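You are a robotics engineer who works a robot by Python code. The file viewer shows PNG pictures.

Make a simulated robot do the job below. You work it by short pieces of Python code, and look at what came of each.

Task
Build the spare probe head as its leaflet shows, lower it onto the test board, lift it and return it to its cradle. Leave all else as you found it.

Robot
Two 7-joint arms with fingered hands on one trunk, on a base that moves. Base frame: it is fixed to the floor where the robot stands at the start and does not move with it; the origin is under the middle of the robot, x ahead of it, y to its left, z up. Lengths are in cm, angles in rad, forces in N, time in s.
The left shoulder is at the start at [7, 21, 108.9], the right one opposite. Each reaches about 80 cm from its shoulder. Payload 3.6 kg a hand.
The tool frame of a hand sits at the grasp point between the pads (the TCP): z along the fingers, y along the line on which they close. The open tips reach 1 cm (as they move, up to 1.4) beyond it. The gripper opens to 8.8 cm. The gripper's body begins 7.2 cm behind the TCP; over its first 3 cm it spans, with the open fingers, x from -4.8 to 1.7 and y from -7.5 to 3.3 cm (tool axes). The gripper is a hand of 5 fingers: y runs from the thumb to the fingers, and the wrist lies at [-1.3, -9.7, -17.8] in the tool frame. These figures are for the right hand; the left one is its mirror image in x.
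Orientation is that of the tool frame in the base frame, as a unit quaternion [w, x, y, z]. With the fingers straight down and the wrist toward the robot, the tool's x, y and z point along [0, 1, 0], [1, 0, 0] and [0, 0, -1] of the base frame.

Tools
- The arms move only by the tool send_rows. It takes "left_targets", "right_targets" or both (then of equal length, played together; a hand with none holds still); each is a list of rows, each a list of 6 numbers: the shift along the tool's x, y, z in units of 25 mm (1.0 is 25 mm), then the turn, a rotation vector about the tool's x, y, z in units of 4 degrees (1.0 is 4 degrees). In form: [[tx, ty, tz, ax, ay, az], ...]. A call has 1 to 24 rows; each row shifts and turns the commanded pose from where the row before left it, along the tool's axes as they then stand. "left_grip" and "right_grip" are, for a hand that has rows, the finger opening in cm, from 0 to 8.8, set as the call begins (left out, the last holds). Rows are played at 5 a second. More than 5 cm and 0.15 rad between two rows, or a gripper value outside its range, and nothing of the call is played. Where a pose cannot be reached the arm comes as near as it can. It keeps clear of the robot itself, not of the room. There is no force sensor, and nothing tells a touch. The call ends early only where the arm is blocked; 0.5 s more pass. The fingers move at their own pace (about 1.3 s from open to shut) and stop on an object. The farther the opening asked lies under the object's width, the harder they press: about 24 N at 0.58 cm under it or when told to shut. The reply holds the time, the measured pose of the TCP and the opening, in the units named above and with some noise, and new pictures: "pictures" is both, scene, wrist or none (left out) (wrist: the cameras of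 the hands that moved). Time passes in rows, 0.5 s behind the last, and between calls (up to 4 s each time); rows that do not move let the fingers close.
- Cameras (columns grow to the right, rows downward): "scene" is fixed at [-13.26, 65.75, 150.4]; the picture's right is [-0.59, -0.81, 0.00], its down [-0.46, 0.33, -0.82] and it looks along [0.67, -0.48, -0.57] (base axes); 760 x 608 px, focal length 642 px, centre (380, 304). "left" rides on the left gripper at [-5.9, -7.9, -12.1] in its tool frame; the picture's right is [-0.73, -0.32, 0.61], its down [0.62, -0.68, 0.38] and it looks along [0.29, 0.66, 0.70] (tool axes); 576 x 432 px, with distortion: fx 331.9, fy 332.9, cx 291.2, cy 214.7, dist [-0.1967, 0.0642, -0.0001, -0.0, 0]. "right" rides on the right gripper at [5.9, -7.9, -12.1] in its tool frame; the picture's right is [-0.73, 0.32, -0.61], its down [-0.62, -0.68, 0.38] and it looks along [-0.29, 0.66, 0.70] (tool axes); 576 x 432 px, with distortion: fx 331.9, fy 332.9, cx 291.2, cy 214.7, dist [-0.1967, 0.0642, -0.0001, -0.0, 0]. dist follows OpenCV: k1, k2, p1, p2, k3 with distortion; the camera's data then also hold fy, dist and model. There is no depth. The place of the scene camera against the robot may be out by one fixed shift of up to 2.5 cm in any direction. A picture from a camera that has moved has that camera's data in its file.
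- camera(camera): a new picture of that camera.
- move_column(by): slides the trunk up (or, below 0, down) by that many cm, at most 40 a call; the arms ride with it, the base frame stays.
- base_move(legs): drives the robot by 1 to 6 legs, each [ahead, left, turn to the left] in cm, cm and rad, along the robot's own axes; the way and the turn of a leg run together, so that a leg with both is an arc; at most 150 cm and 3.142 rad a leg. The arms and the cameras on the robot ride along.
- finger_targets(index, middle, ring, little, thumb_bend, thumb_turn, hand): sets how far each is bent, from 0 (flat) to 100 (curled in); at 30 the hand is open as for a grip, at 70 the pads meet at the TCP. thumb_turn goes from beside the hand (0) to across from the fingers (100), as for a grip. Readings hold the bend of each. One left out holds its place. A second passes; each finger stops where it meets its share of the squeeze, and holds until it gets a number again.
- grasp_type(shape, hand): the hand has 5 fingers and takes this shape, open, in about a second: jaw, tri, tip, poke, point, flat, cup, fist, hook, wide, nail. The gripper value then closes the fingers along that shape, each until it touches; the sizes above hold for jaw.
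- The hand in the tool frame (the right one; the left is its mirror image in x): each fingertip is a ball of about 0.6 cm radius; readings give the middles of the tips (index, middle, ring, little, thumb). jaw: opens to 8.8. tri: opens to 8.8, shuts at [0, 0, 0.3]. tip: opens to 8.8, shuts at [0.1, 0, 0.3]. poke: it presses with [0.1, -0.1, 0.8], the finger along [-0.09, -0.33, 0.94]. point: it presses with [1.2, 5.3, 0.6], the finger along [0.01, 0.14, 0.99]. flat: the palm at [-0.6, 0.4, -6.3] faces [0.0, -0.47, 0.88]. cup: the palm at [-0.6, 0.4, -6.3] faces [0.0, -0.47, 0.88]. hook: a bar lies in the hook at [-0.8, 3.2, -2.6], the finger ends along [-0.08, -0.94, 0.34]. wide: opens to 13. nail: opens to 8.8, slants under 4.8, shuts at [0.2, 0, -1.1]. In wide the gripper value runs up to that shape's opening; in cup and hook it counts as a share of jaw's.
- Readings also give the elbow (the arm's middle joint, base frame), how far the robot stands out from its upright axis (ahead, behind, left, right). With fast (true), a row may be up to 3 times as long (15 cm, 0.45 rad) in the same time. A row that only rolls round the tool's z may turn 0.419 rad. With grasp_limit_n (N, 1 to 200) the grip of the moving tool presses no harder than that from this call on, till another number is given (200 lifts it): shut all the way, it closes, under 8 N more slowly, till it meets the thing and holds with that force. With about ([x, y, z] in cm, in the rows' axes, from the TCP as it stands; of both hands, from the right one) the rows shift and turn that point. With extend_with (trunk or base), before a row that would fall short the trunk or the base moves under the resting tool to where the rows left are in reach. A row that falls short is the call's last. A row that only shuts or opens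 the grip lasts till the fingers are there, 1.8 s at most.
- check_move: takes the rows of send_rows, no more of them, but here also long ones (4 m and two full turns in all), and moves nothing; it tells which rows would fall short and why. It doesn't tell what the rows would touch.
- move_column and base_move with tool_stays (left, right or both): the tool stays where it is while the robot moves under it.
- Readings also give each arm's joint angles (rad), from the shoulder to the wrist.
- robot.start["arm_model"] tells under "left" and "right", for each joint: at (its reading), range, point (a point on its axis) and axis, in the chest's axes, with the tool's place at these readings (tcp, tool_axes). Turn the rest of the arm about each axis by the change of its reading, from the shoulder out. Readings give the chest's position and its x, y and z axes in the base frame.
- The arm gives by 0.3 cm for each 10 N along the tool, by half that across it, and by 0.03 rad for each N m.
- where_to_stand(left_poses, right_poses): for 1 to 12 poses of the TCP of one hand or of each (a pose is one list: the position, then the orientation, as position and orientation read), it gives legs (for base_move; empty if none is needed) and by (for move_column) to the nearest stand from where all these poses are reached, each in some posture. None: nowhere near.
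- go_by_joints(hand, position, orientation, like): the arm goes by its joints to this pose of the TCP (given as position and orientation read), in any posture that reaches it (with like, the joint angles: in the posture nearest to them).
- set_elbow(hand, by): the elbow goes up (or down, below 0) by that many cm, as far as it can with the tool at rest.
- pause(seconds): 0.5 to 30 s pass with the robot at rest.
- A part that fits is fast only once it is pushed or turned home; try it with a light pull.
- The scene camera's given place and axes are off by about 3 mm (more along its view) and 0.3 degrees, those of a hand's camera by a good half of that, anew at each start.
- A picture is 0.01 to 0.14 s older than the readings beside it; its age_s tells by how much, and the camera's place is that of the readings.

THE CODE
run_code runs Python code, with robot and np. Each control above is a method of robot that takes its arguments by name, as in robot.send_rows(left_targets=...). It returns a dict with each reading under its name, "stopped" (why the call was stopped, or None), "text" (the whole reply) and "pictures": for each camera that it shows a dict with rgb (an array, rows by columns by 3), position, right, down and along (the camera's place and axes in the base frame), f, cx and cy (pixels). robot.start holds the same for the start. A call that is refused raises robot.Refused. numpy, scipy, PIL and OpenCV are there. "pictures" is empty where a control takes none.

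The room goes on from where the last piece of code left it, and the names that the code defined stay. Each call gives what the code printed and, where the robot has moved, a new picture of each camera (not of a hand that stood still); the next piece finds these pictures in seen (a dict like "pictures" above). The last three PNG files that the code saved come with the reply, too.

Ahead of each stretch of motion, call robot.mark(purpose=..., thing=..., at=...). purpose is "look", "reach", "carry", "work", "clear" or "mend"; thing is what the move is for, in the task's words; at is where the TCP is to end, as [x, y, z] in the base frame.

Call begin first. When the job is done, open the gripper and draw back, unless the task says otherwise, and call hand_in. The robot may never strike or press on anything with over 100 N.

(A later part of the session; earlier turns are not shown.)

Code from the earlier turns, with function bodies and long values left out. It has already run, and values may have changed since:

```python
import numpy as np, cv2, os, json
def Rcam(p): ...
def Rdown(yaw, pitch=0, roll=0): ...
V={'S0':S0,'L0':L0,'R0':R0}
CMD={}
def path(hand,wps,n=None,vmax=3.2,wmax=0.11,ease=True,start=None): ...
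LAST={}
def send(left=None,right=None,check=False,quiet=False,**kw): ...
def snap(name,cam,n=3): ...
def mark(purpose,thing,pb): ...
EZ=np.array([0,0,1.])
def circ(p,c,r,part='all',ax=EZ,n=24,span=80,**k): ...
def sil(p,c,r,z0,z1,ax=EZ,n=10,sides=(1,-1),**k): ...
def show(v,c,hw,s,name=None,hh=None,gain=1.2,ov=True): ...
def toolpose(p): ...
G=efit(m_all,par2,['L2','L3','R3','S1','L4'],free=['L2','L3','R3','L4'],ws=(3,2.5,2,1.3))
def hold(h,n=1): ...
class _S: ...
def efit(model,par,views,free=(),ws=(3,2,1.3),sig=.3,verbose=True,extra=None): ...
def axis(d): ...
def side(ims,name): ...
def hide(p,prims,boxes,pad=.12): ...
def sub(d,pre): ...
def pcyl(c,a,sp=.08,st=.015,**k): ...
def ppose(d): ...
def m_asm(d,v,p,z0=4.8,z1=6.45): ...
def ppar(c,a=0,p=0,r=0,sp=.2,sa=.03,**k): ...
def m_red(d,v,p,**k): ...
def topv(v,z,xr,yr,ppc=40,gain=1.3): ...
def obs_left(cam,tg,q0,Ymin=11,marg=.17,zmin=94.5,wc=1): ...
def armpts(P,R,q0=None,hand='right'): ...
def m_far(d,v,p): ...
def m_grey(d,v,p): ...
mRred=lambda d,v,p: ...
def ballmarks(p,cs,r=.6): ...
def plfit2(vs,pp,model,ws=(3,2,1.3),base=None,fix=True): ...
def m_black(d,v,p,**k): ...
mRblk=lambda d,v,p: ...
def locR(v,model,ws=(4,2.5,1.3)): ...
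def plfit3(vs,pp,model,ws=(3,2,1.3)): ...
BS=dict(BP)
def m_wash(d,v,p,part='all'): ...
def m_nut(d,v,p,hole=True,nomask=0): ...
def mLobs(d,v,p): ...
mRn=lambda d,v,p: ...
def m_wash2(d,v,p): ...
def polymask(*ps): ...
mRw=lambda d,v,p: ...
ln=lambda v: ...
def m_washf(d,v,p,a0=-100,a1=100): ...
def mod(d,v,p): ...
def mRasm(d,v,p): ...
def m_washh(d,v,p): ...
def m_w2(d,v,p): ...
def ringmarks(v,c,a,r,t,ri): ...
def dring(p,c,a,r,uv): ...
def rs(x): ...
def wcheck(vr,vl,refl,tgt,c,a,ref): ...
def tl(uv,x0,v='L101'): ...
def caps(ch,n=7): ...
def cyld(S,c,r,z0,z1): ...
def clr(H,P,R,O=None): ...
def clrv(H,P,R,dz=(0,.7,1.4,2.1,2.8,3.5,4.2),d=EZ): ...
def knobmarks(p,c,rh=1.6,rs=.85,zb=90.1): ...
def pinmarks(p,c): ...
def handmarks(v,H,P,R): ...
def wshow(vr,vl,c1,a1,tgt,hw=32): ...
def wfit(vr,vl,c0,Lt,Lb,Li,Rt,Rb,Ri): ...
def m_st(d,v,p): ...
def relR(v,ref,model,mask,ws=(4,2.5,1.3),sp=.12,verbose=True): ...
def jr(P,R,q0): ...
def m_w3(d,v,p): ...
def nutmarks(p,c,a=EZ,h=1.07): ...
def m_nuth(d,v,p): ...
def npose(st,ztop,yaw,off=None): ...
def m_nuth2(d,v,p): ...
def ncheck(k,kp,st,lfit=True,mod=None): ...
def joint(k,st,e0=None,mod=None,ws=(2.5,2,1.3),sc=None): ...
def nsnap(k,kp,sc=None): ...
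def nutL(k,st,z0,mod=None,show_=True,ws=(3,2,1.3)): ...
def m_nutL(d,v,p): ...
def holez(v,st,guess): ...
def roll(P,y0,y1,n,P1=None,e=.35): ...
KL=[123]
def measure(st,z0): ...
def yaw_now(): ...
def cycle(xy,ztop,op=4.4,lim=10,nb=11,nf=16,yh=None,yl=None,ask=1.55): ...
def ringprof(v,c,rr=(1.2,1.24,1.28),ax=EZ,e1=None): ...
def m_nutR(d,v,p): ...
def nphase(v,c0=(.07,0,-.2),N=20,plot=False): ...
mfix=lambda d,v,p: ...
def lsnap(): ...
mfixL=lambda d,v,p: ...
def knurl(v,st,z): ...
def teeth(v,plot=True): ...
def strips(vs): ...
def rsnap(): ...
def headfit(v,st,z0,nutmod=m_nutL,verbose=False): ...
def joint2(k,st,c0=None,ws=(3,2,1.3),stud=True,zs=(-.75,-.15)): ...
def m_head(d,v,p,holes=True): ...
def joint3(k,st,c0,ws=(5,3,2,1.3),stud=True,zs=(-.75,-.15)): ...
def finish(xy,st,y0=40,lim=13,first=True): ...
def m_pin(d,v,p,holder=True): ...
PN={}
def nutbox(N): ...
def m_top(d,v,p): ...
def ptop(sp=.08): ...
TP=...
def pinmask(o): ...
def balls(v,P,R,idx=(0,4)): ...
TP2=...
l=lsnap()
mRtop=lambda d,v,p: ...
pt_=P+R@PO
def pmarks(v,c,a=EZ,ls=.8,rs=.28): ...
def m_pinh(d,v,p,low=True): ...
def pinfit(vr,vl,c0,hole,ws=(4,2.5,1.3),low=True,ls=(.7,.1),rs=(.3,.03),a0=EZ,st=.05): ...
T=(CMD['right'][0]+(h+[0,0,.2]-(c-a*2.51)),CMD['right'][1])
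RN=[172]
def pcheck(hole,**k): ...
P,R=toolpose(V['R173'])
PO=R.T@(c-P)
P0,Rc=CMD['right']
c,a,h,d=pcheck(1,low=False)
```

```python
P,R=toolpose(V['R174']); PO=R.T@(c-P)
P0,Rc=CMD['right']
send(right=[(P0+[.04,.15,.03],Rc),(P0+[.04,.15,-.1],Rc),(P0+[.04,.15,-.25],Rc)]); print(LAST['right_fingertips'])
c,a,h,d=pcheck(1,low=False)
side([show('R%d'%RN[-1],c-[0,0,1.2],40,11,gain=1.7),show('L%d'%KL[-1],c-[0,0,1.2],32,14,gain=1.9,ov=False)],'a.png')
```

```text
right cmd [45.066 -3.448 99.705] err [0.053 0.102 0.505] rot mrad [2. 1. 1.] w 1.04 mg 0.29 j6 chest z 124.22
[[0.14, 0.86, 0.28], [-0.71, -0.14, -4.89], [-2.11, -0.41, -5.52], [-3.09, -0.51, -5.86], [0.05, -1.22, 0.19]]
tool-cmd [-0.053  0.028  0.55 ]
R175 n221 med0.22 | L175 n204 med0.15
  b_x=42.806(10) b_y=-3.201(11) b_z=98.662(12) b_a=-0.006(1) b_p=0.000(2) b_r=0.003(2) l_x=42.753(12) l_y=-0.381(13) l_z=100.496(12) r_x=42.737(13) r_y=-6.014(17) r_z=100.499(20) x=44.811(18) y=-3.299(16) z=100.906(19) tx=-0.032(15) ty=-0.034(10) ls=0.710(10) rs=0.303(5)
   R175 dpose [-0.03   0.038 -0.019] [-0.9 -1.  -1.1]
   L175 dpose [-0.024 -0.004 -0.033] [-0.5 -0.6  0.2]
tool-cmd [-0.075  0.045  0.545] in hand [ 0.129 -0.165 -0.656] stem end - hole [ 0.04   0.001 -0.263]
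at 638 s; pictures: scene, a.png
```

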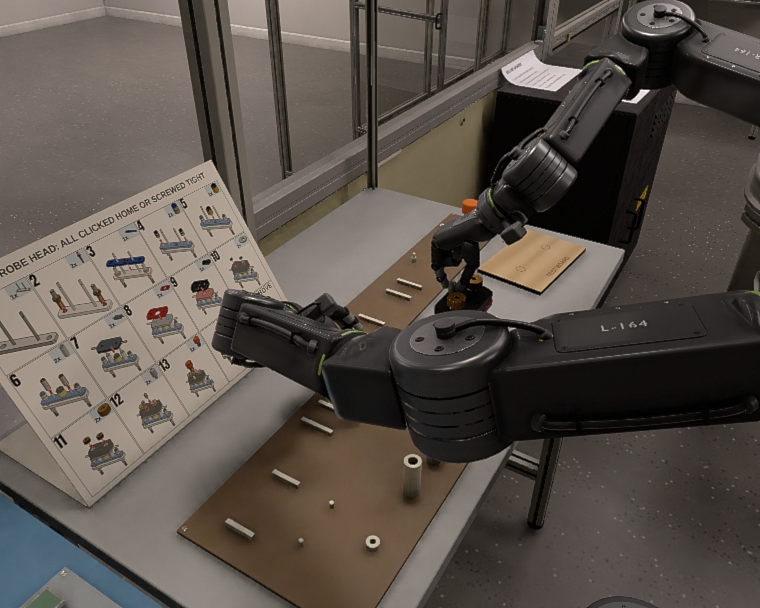

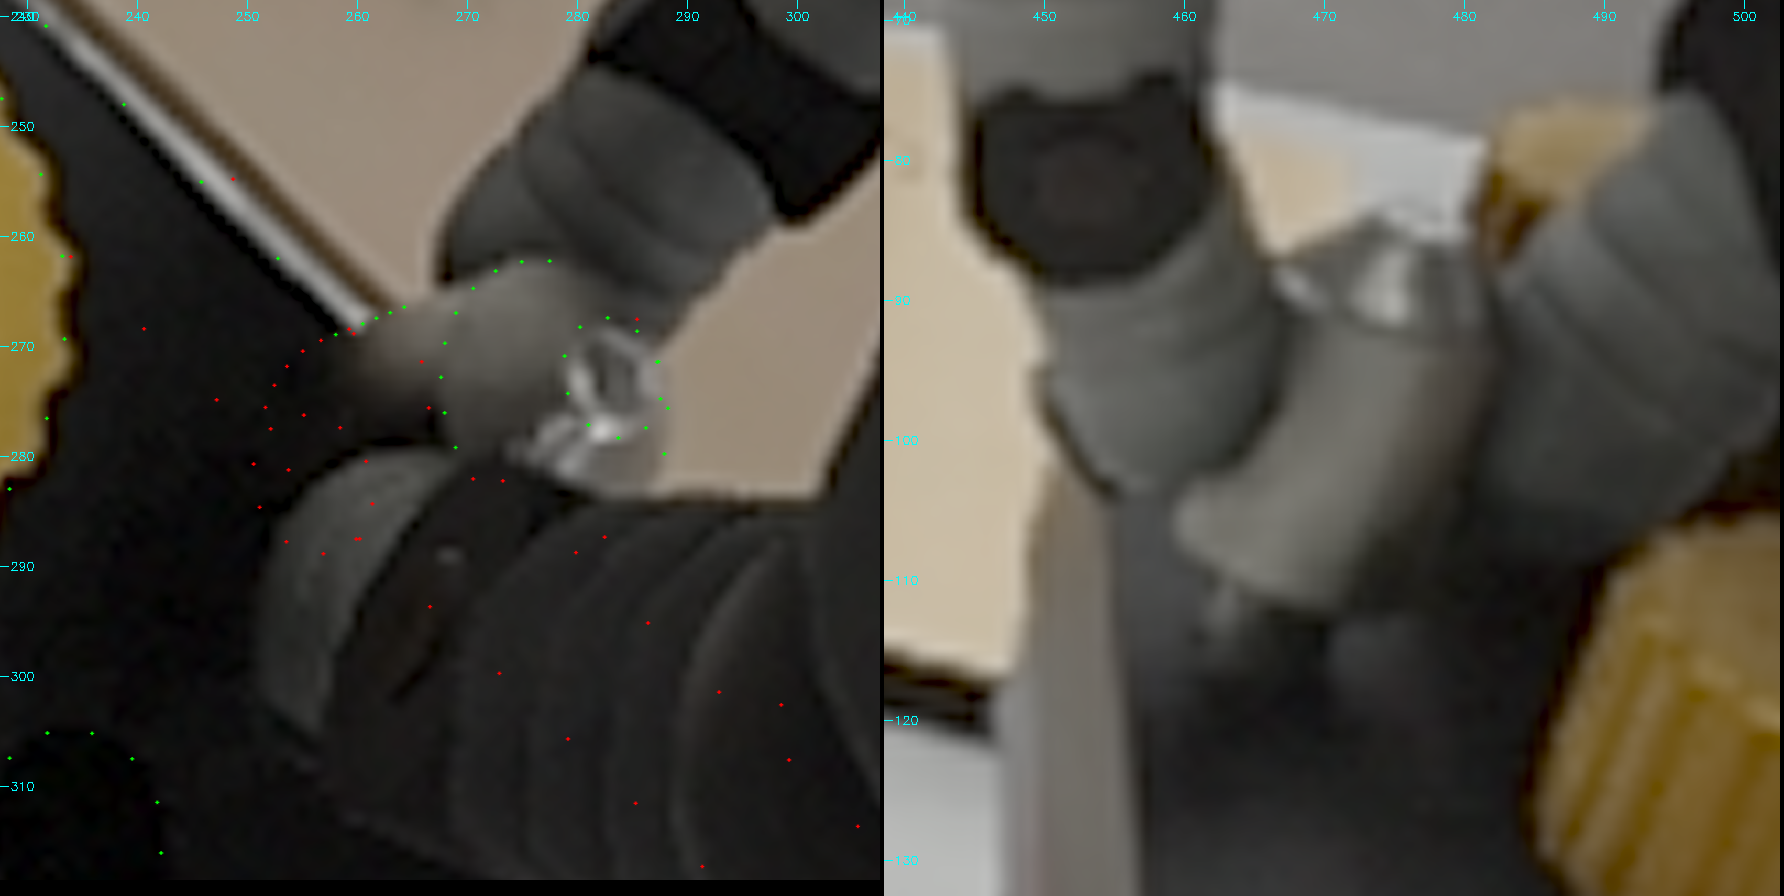

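```python
P,R=toolpose(V['R175']); PO=R.T@(c-P)
P0,Rc=CMD['right']
mark('work','pin',P0-[0,0,.6])
send(right=[(P0+[.03,.03,0],Rc)]+[(P0+[.04,.05,-z],Rc) for z in (.15,.3,.45,.58)],right_grip=.3,grasp_limit_n=15); print(LAST['right_fingertips'])
c,a,h,d=pcheck(1,low=False)
side([show('R%d'%RN[-1],c-[0,0,1.2],40,11,gain=1.7),show('L%d'%KL[-1],c-[0,0,1.2],32,14,gain=1.9,ov=False)],'a.png')
```

```text
right cmd [45.106 -3.398 99.125] err [-0.     0.177  0.685] rot mrad [2. 1. 1.] w 0.99 mg 0.29 j6 chest z 124.22
[[0.14, 0.86, 0.28], [-0.71, -0.14, -4.89], [-2.11, -0.41, -5.52], [-3.09, -0.51, -5.86], [0.01, -1.11, 0.2]]
tool-cmd [-0.068  0.093  0.681]
R176 n207 med0.21 | L176 n199 med0.16
  b_x=42.804(10) b_y=-3.205(11) b_z=98.667(12) b_a=-0.007(1) b_p=-0.000(2) b_r=0.002(2) l_x=42.756(11) l_y=-0.384(13) l_z=100.502(12) r_x=42.721(13) r_y=-6.013(17) r_z=100.473(17) x=44.830(18) y=-3.167(17) z=100.504(20) tx=0.068(16) ty=-0.053(18) ls=0.710(10) rs=0.303(5)
   R176 dpose [-0.039  0.043 -0.014] [-1.2 -1.4 -1.3]
   L176 dpose [-0.014 -0.002 -0.027] [-0.5 -0.4 -0. ]
tool-cmd [-0.095  0.112  0.685] in hand [ 0.144 -0.163 -0.694] stem end - hole [-0.188  0.184 -0.664]
at 639 s; pictures: scene, right, a.png
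```

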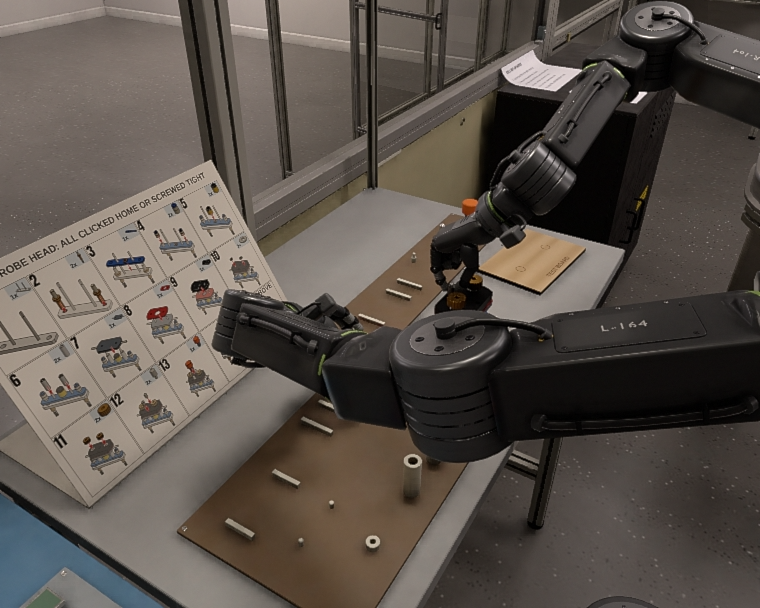

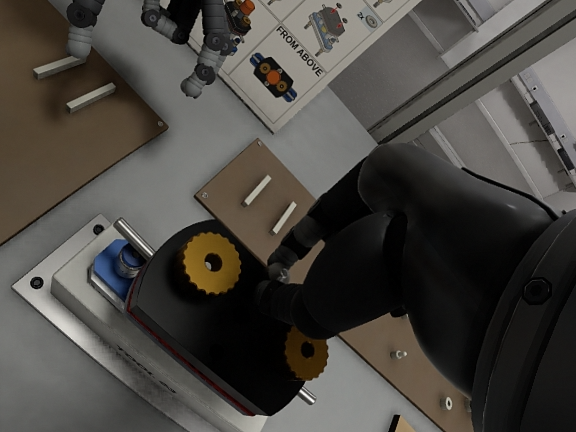

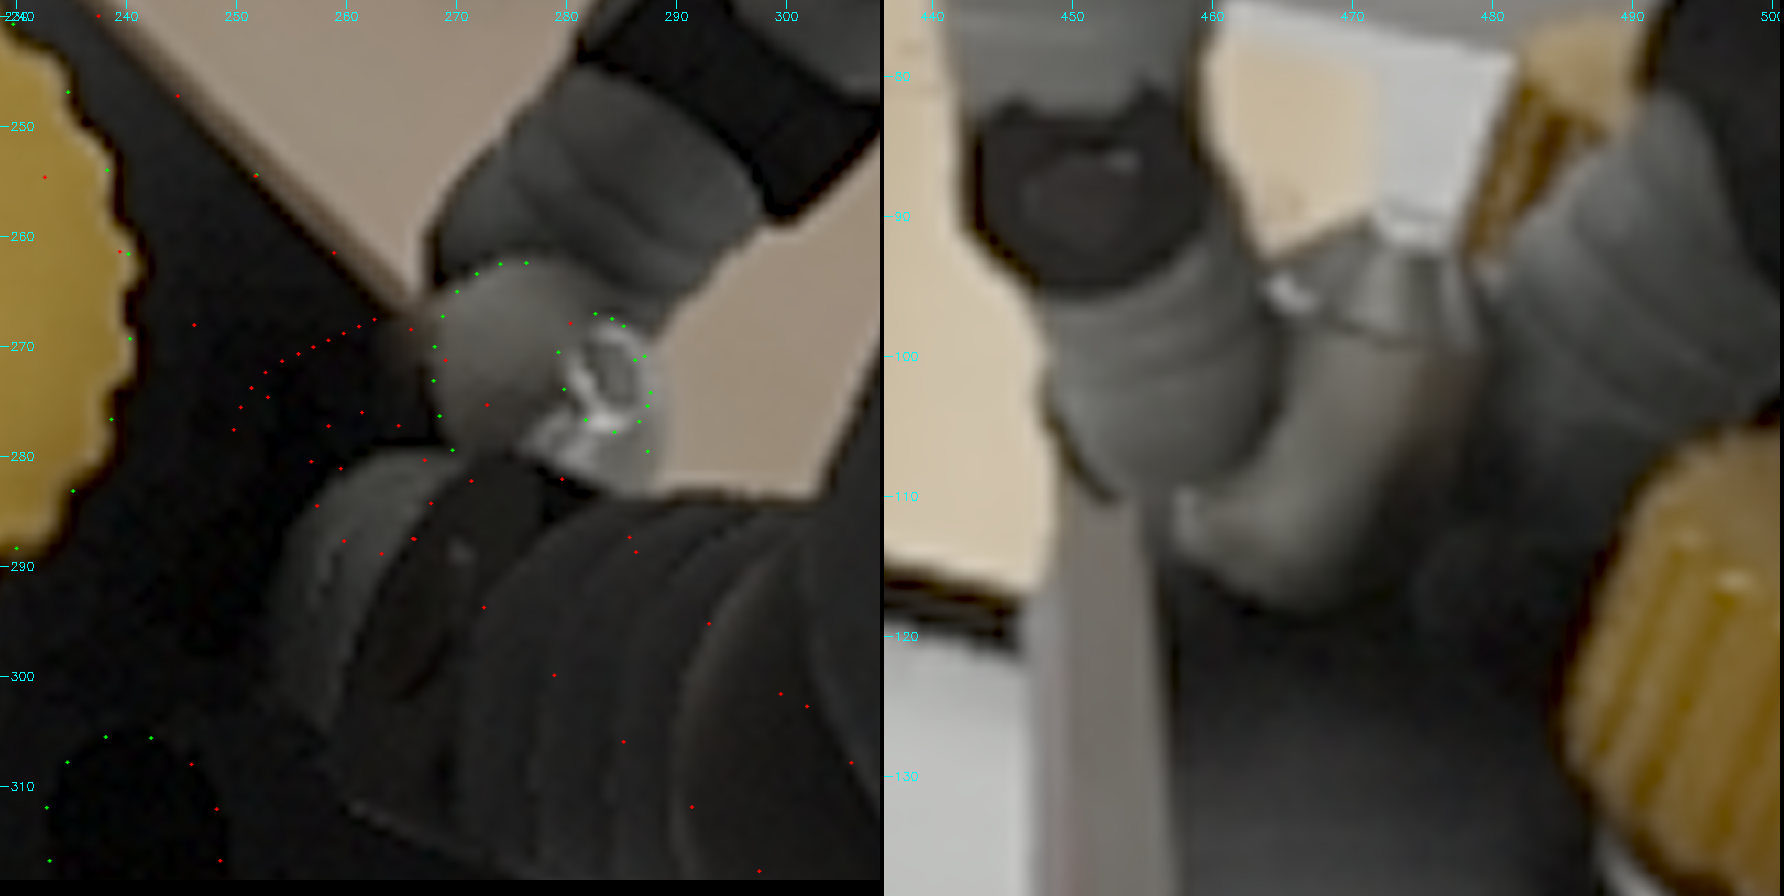

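```python
import inspect
P,R=CMD['right']
mark('work','silver pin: press home in the black plate',P-[0,0,.2])
r=send(right=path('right',[P-[0,0,.2]],n=2,ease=False))
c,a,h,d=pcheck(1,low=False); print(c,a,h)
```

```text
right cmd [45.106 -3.398 98.925] err [0.05  0.091 0.725] rot mrad [ 4. -2. -1.] w 1.0 mg 0.29 j6 chest z 124.31
tool-cmd [-0.075  0.077  0.763]
R177 n209 med0.23 | L177 n215 med0.14
  b_x=42.820(10) b_y=-3.204(11) b_z=98.658(11) b_a=-0.005(1) b_p=0.001(2) b_r=0.006(2) l_x=42.778(12) l_y=-0.382(13) l_z=100.483(12) r_x=42.720(14) r_y=-5.973(16) r_z=100.498(16) x=44.881(18) y=-3.204(17) z=100.437(19) tx=-0.012(18) ty=0.002(15) ls=0.710(10) rs=0.303(5)
   R177 dpose [-0.009  0.041 -0.021] [-1.1 -0.5 -0.9]
   L177 dpose [-0.021 -0.009 -0.027] [-0.2 -0.5  0.3]
tool-cmd [-0.082  0.097  0.751] in hand [ 0.117 -0.126 -0.762] stem end - hole [ 0.046  0.005 -0.728]
[ 44.881  -3.204 100.437] [-0.012  0.002  1.   ] [44.864 -3.215 98.656]
at 640 s; pictures: scene, a.png
```

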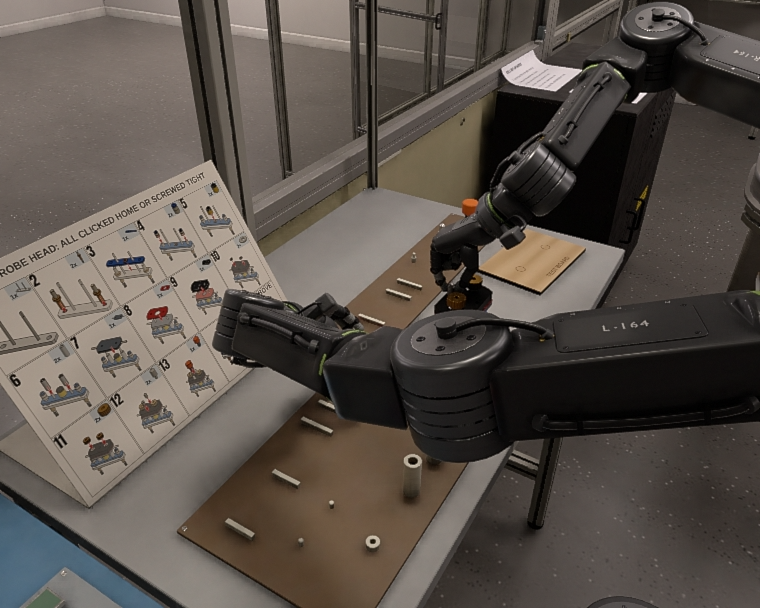

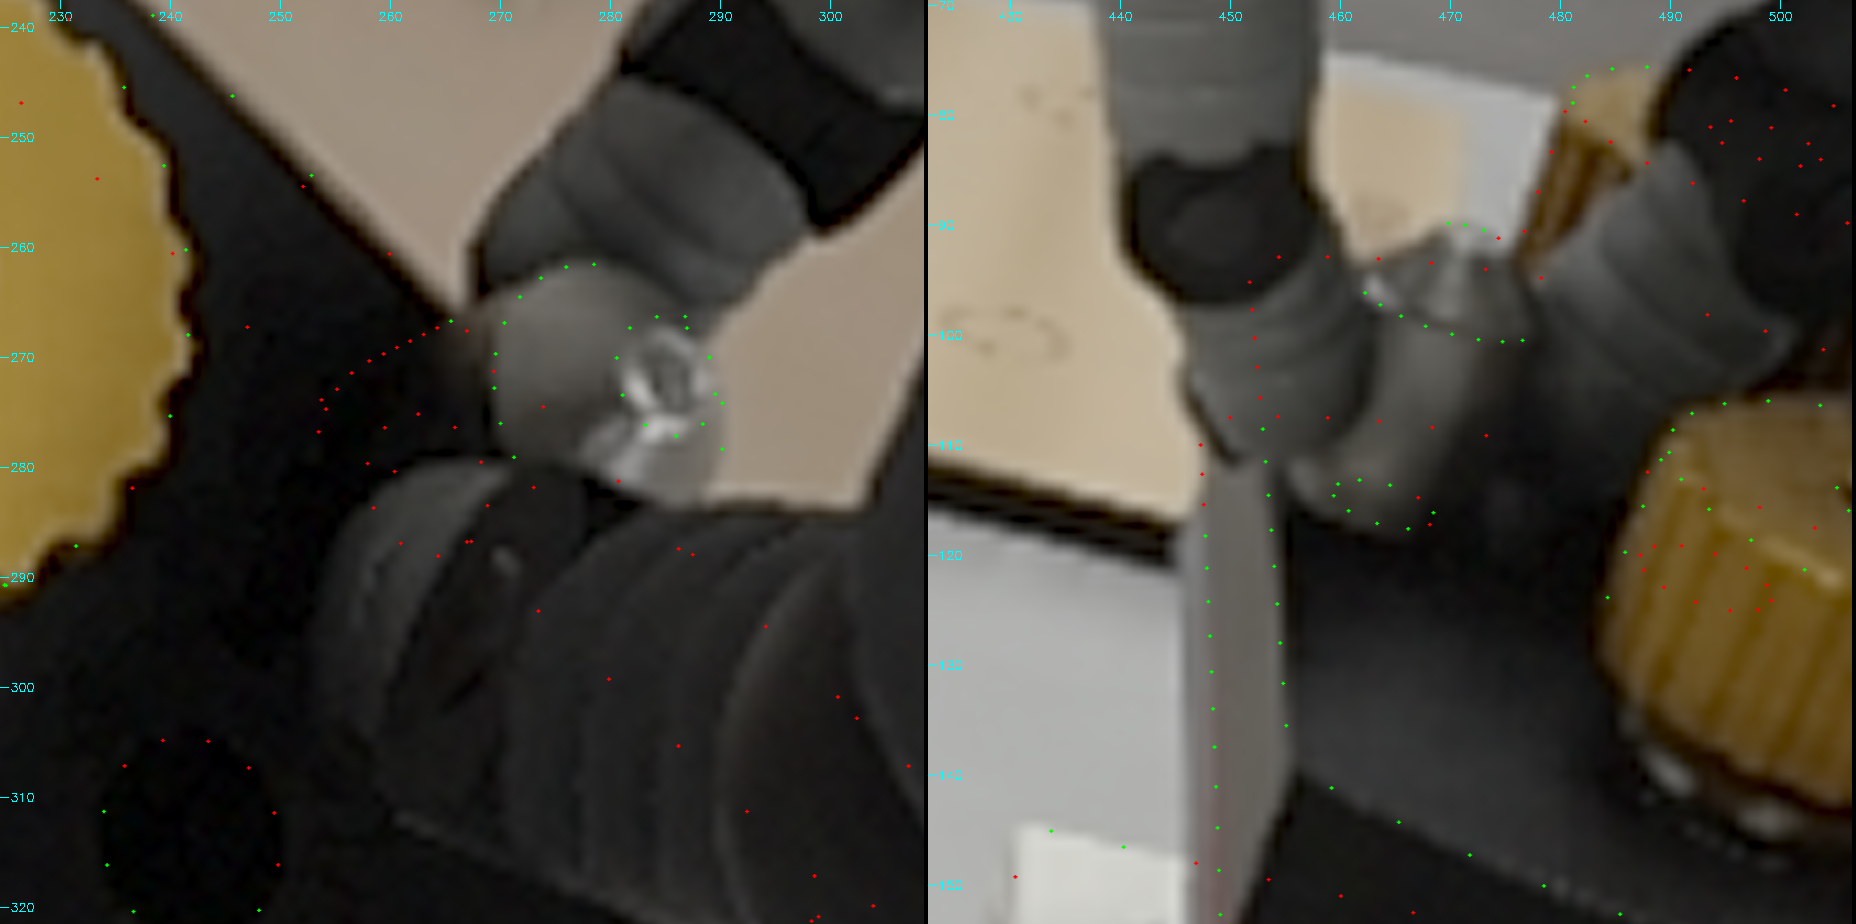

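```python
P,R=CMD['right']
T=P+[-.04,-.08,.54+.25]
mark('work','silver pin: light pull to check it holds',T)
r=send(right=path('right',[T],n=4,ease=False))
c,a,h,d=pcheck(1,low=False); print(c,a,h)
```

```text
right cmd [45.066 -3.478 99.715] err [0.047 0.145 0.175] rot mrad [0. 3. 3.] w 1.0 mg 0.29 j6 chest z 124.13
tool-cmd [-0.018  0.104  0.149]
R178 n202 med0.19 | L178 n213 med0.17
  b_x=42.817(10) b_y=-3.222(12) b_z=98.670(12) b_a=-0.006(1) b_p=0.001(2) b_r=0.002(2) l_x=42.768(11) l_y=-0.395(14) l_z=100.494(12) r_x=42.726(14) r_y=-6.019(17) r_z=100.462(18) x=44.875(17) y=-3.234(17) z=100.454(17) tx=-0.000(17) ty=-0.006(14) ls=0.710(10) rs=0.303(5)
   R178 dpose [-0.01   0.006 -0.057] [-0.  -0.9 -0.2]
   L178 dpose [ 0.001  0.001 -0.021] [-0.4  0.2  0. ]
tool-cmd [-0.018  0.108  0.1  ] in hand [ 0.16  -0.154 -0.638] stem end - hole [ 0.014  0.015 -0.725]
[ 44.875  -3.234 100.454] [-0.    -0.006  1.   ] [44.861 -3.235 98.669]
at 641 s; pictures: scene, a.png
```

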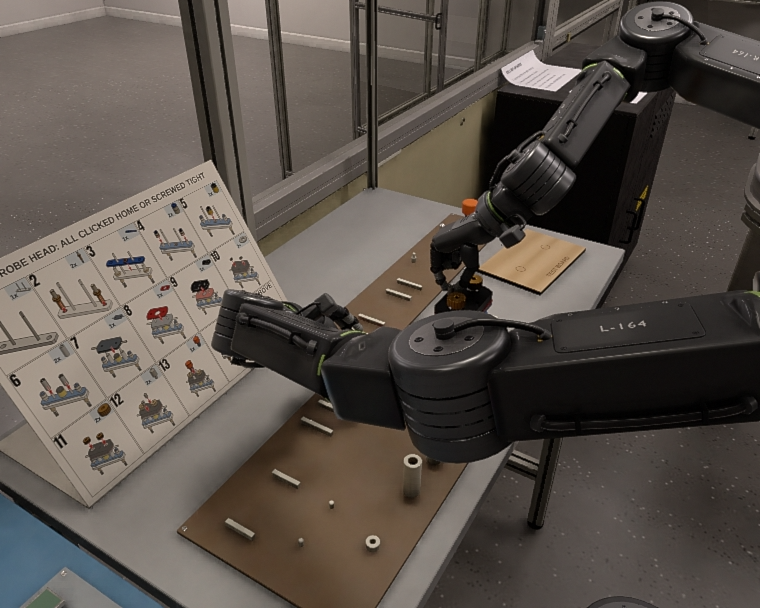

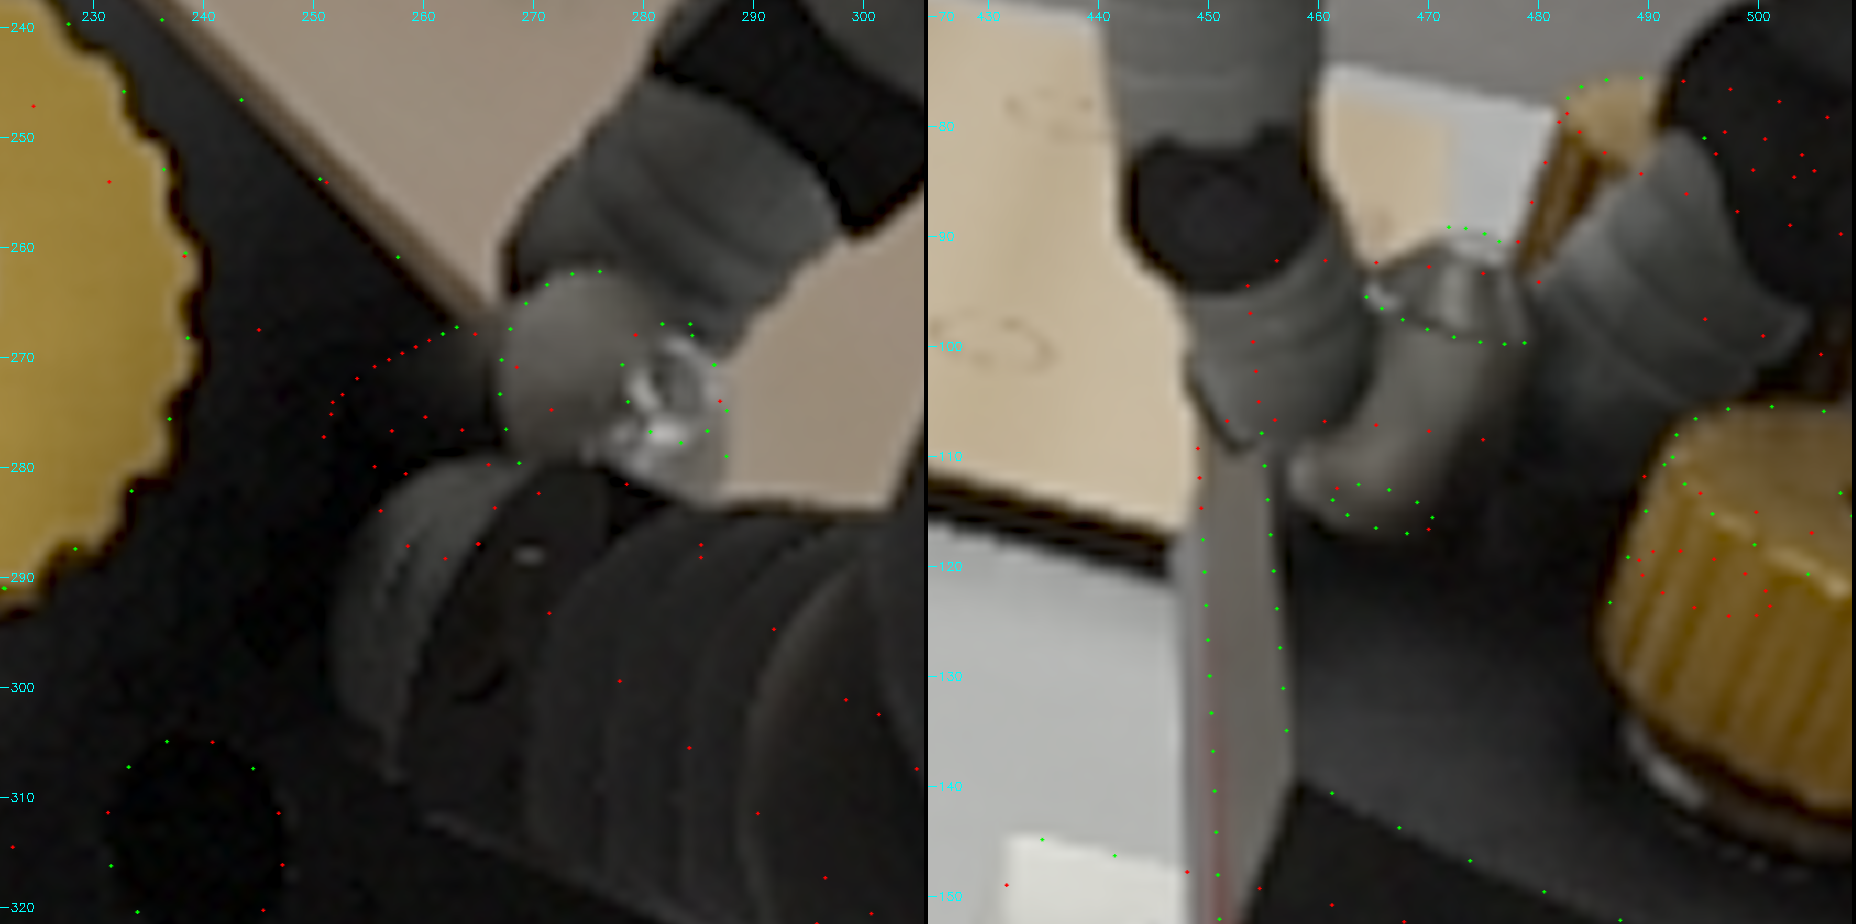

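```python
P,R=CMD['right']
T=P+[0,0,.22]
r=send(right=path('right',[T],n=2,ease=False))
c,a,h,d=pcheck(1,low=False); print(c,a,h)
```

```text
right cmd [45.066 -3.478 99.935] err [ 0.111  0.195 -0.095] rot mrad [0. 3. 3.] w 0.99 mg 0.28 j6 chest z 124.3
tool-cmd [-0.008  0.091 -0.054]
R179 n211 med0.20 | L179 n212 med0.13
  b_x=42.809(10) b_y=-3.233(12) b_z=98.675(12) b_a=-0.005(1) b_p=-0.001(2) b_r=0.003(2) l_x=42.766(11) l_y=-0.412(14) l_z=100.492(12) r_x=42.719(13) r_y=-6.035(17) r_z=100.463(17) x=44.850(17) y=-3.249(16) z=100.475(19) tx=0.061(16) ty=-0.060(16) ls=0.710(10) rs=0.303(5)
   R179 dpose [-0.024 -0.006 -0.002] [ 0.1 -0.8 -0.4]
   L179 dpose [-0.004  0.002 -0.001] [-0.2 -0.2 -0.2]
tool-cmd [-0.025  0.083 -0.05 ] in hand [ 0.172 -0.171 -0.589] stem end - hole [-0.156  0.145 -0.702]
[ 44.85   -3.249 100.475] [ 0.06  -0.06   0.996] [44.854 -3.244 98.676]
at 642 s; pictures: scene, a.png
```

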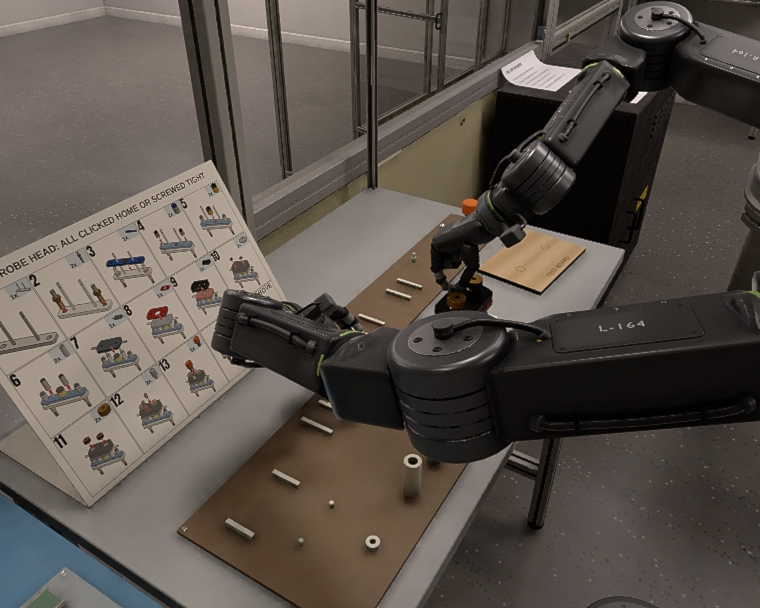

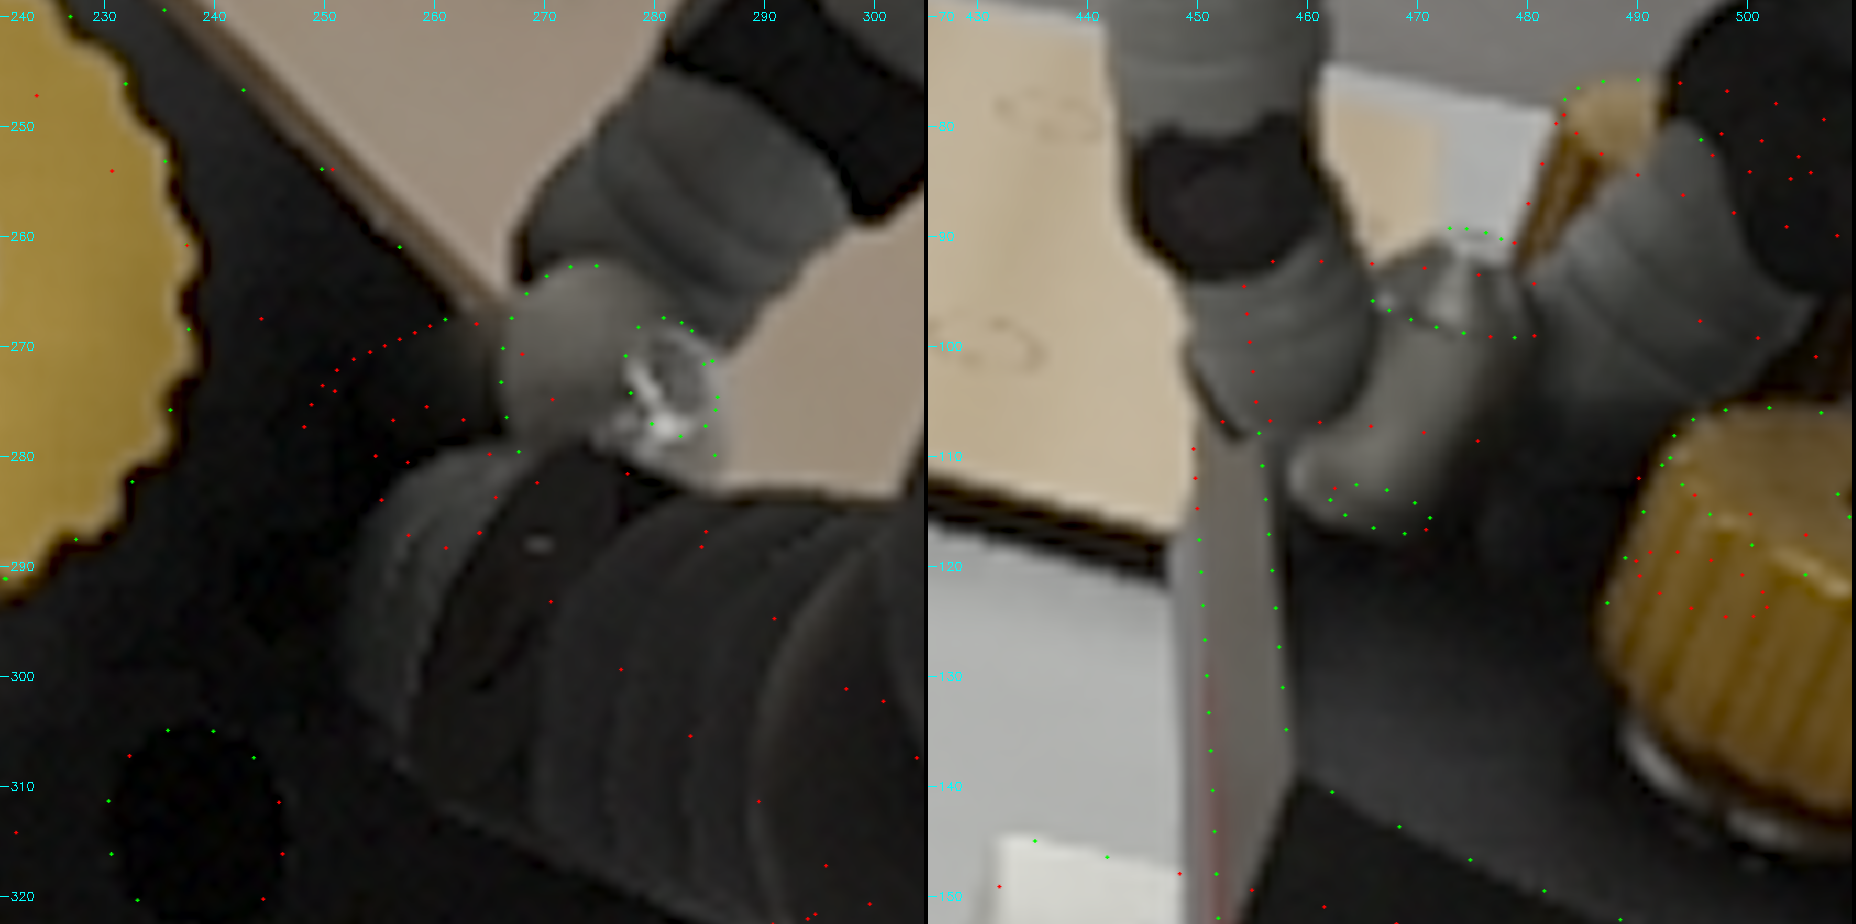

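```python
P,R=CMD['right']
R15=Rdown(15)
p1=np.array([63.621,-38.138,89.43])
HOV=np.array([p1[0]-0.098,p1[1]-0.191,90.3])
q=np.array(LAST['right_joint angles'])
print(jr(HOV,R15,q)[:4], jr(HOV-[0,0,1.6],R15,q)[:4])
mark('clear','silver pin',P+[0,0,2.6])
r=send(right=path('right',[P-[0,0,.2]],n=1)+[(P-[0,0,.2],R)]*1,right_grip=2.6,grasp_limit_n=10)
mark('reach','second silver pin',HOV)
pth=path('right',[P+[0,0,2.3],(P+[2.5,-5,4.0],Rdown(9)),(HOV+[-4,7,8.5],Rdown(14)),(HOV+[-.2,.3,2.2],R15),(HOV,R15)],n=22)
r=send(right=pth)
vr='R%d'%(RN[-1]+1); snap(vr,'right',5); RN.append(RN[-1]+1); V[vr]['mask']=TP
l=lsnap()
side([show(vr,p1,70,6,gain=1.5,ov=False),show(l,np.array([42.8,-3.2,99]),70,6,gain=1.6,ov=False)],'a.png')
```

```text
(array([ 1.119,  0.598, -1.06 ,  0.61 ,  1.423, -0.801, -0.435]), np.float64(0.5748331742385505), np.int64(4), np.float64(0.0018593721731325103)) (array([ 1.088,  0.546, -0.955,  0.528,  1.373, -0.797, -0.508]), np.float64(0.4927192907763086), np.int64(4), np.float64(0.0036108437719305658))
right cmd [45.066 -3.478 99.735] err [0.13  0.187 0.085] rot mrad [0. 3. 3.] w 2.21 mg 0.28 j6 chest z 124.31
right cmd [ 63.523 -38.329  90.3  ] err [0.14  0.271 0.3  ] rot mrad [2. 4. 6.] w 2.53 mg 0.56 j4 chest z 125.13
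at 649 s; pictures: scene, right, a.png
```

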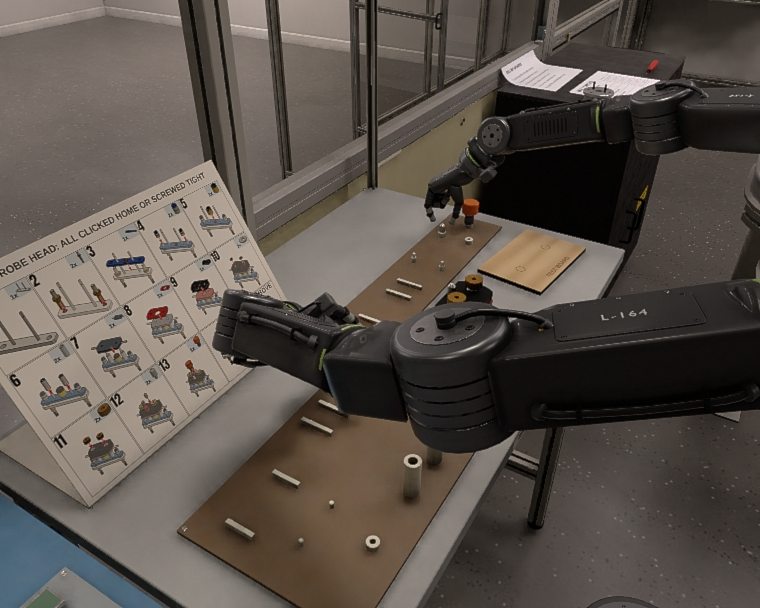

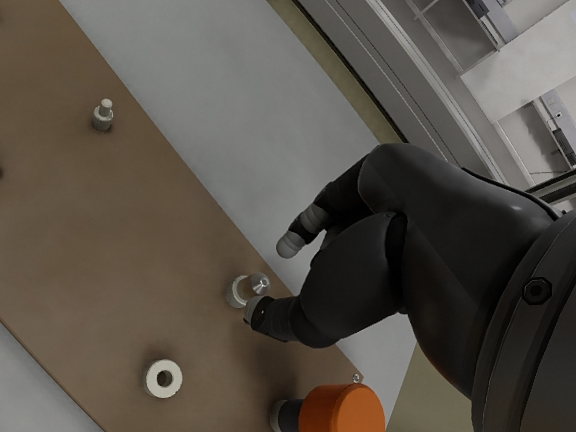

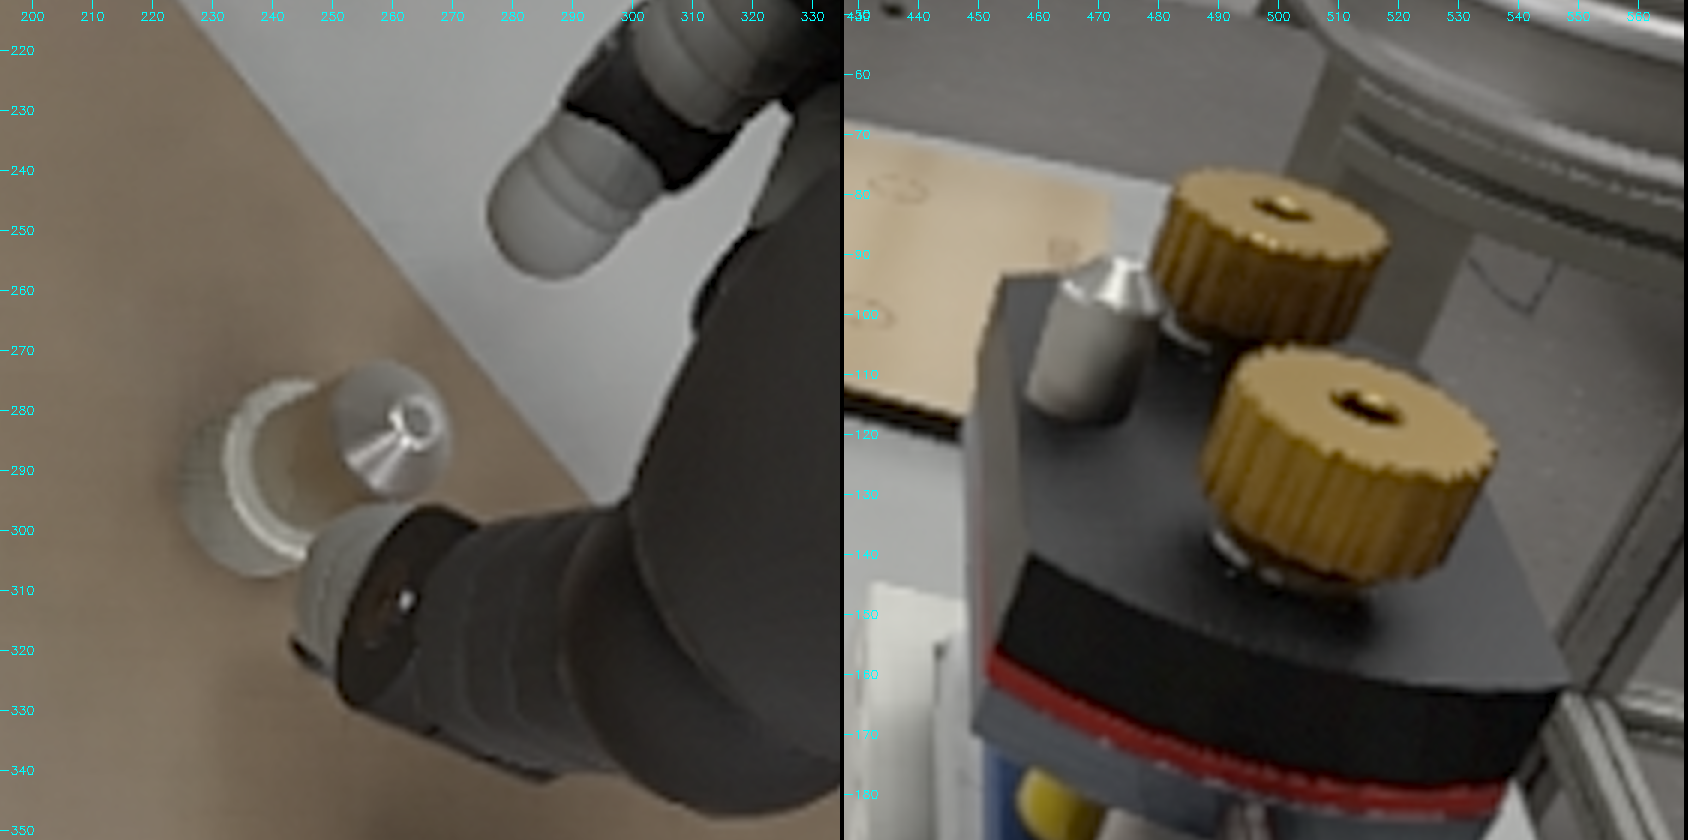

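```python
vr='R%d'%RN[-1]
print(vr, V[vr].get('prior') is None)
efit(m_far,{k:(x,0) for k,x in G.items()},[vr],free=[vr],ws=(6,4,2.5,1.3))
P,R=toolpose(V[vr]); print('tool-cmd',P-CMD['right'][0])
D=dict(PN['p1']); D.update(r=.585,hc=.39,hb=1.8,z=89.43,tx=0,ty=0)
par={k:(x,0) for k,x in D.items()}; par['x']=(D['x'],.2); par['y']=(D['y'],.2); par['z']=(D['z'],.02); par['tx']=(0,.01); par['ty']=(0,.01)
d=efit(lambda d,v,p:pinmask(m_pin(d,v,p)),par,[vr],ws=(6,4,2.5,1.3))
c=np.array([d['x'],d['y'],d['z']]); print(c,'in tool',R.T@(c-P))
show(vr,c-[0,0,1],40,11,'a.png',gain=1.4);
```

```text
R180 True
R180 n12 med0.06
   R180 dpose [-0.091 -0.001  0.091] [ 0.3  0.3 -0.4]
tool-cmd [0.124 0.201 0.251]
R180 n52 med0.18
  x=63.597(7) y=-38.113(5) z=89.443(13) tx=0.008(7) ty=-0.011(6)
[ 63.597 -38.113  89.443] in tool [ 0.022 -0.042  1.109]
at 649 s; pictures: a.png
```

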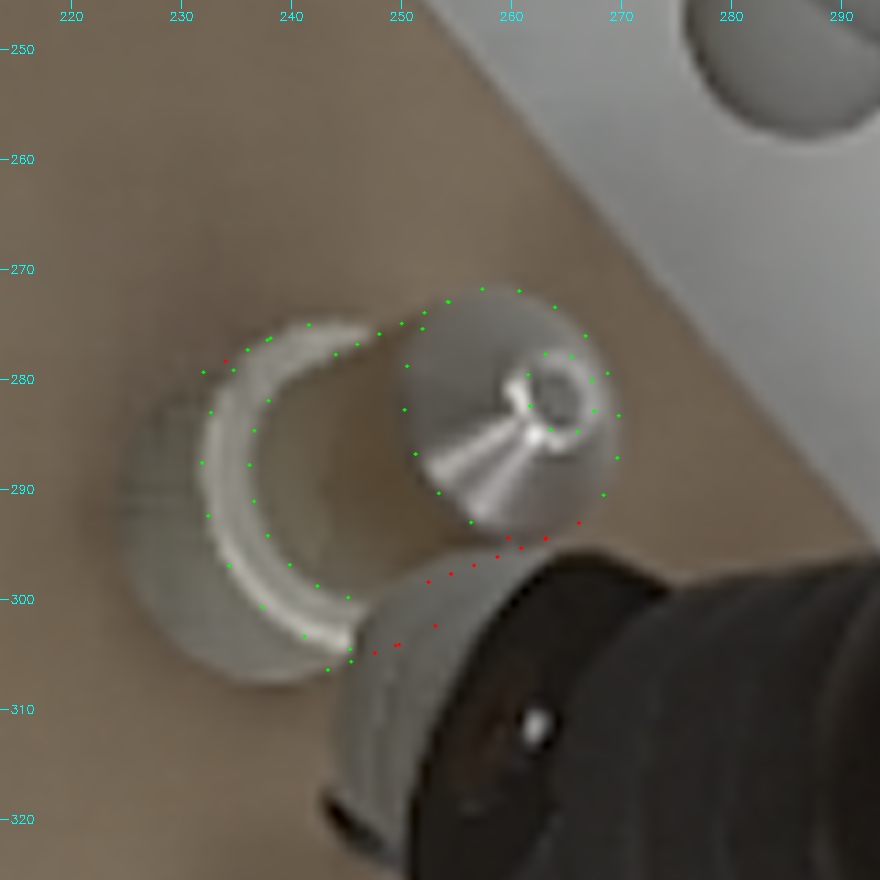

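```python
Pc,Rc_=CMD['right']
T=Pc+R@(R.T@(c-P)-np.array([.11,-.05,-.5])); print(T)
mark('reach','second silver pin',T)
r=send(right=path('right',[T],n=4))
r=send(right=hold('right',1),right_grip=.45,grasp_limit_n=10)
vr='R%d'%(RN[-1]+1); snap(vr,'right',5); RN.append(RN[-1]+1); V[vr]['mask']=TP2
P,R=relR(vr,'R180',m_far,TP2)
par=pcyl(c,EZ,.15,.03,ls=(.71,0),rs=(.303,0)); par['z']=(c[2],.02)
d2=efit(lambda d,v,p:m_pinh(d,v,p),par,[vr],ws=(4,2.5,1.3))
c2=np.array([d2['x'],d2['y'],d2['z']]); print('in tool',R.T@(c2-P),axis(d2))
show(vr,c-[0,0,1],40,11,'a.png',gain=1.5);
```

```text
[ 63.55  -38.404  88.691]
right cmd [ 63.55  -38.404  88.691] err [0.284 0.34  0.229] rot mrad [3. 3. 8.] w 2.53 mg 0.45 j4 chest z 125.13
right cmd [ 63.55  -38.404  88.691] err [0.291 0.305 0.249] rot mrad [3. 3. 8.] w 0.99 mg 0.45 j4 chest z 125.13
R181 n13 med0.02
   R181 dpose [0.03  0.032 0.069] [ 1.1 -0.9 -0.6]
tool-cmd [0.162 0.242 0.324]
R181 n35 med0.19
  x=63.707(17) y=-38.103(10) z=89.441(20) tx=0.046(12) ty=-0.010(7)
in tool [ 0.061  0.011 -0.426] [ 0.046 -0.01   0.999]
at 651 s; pictures: scene, right, a.png
```

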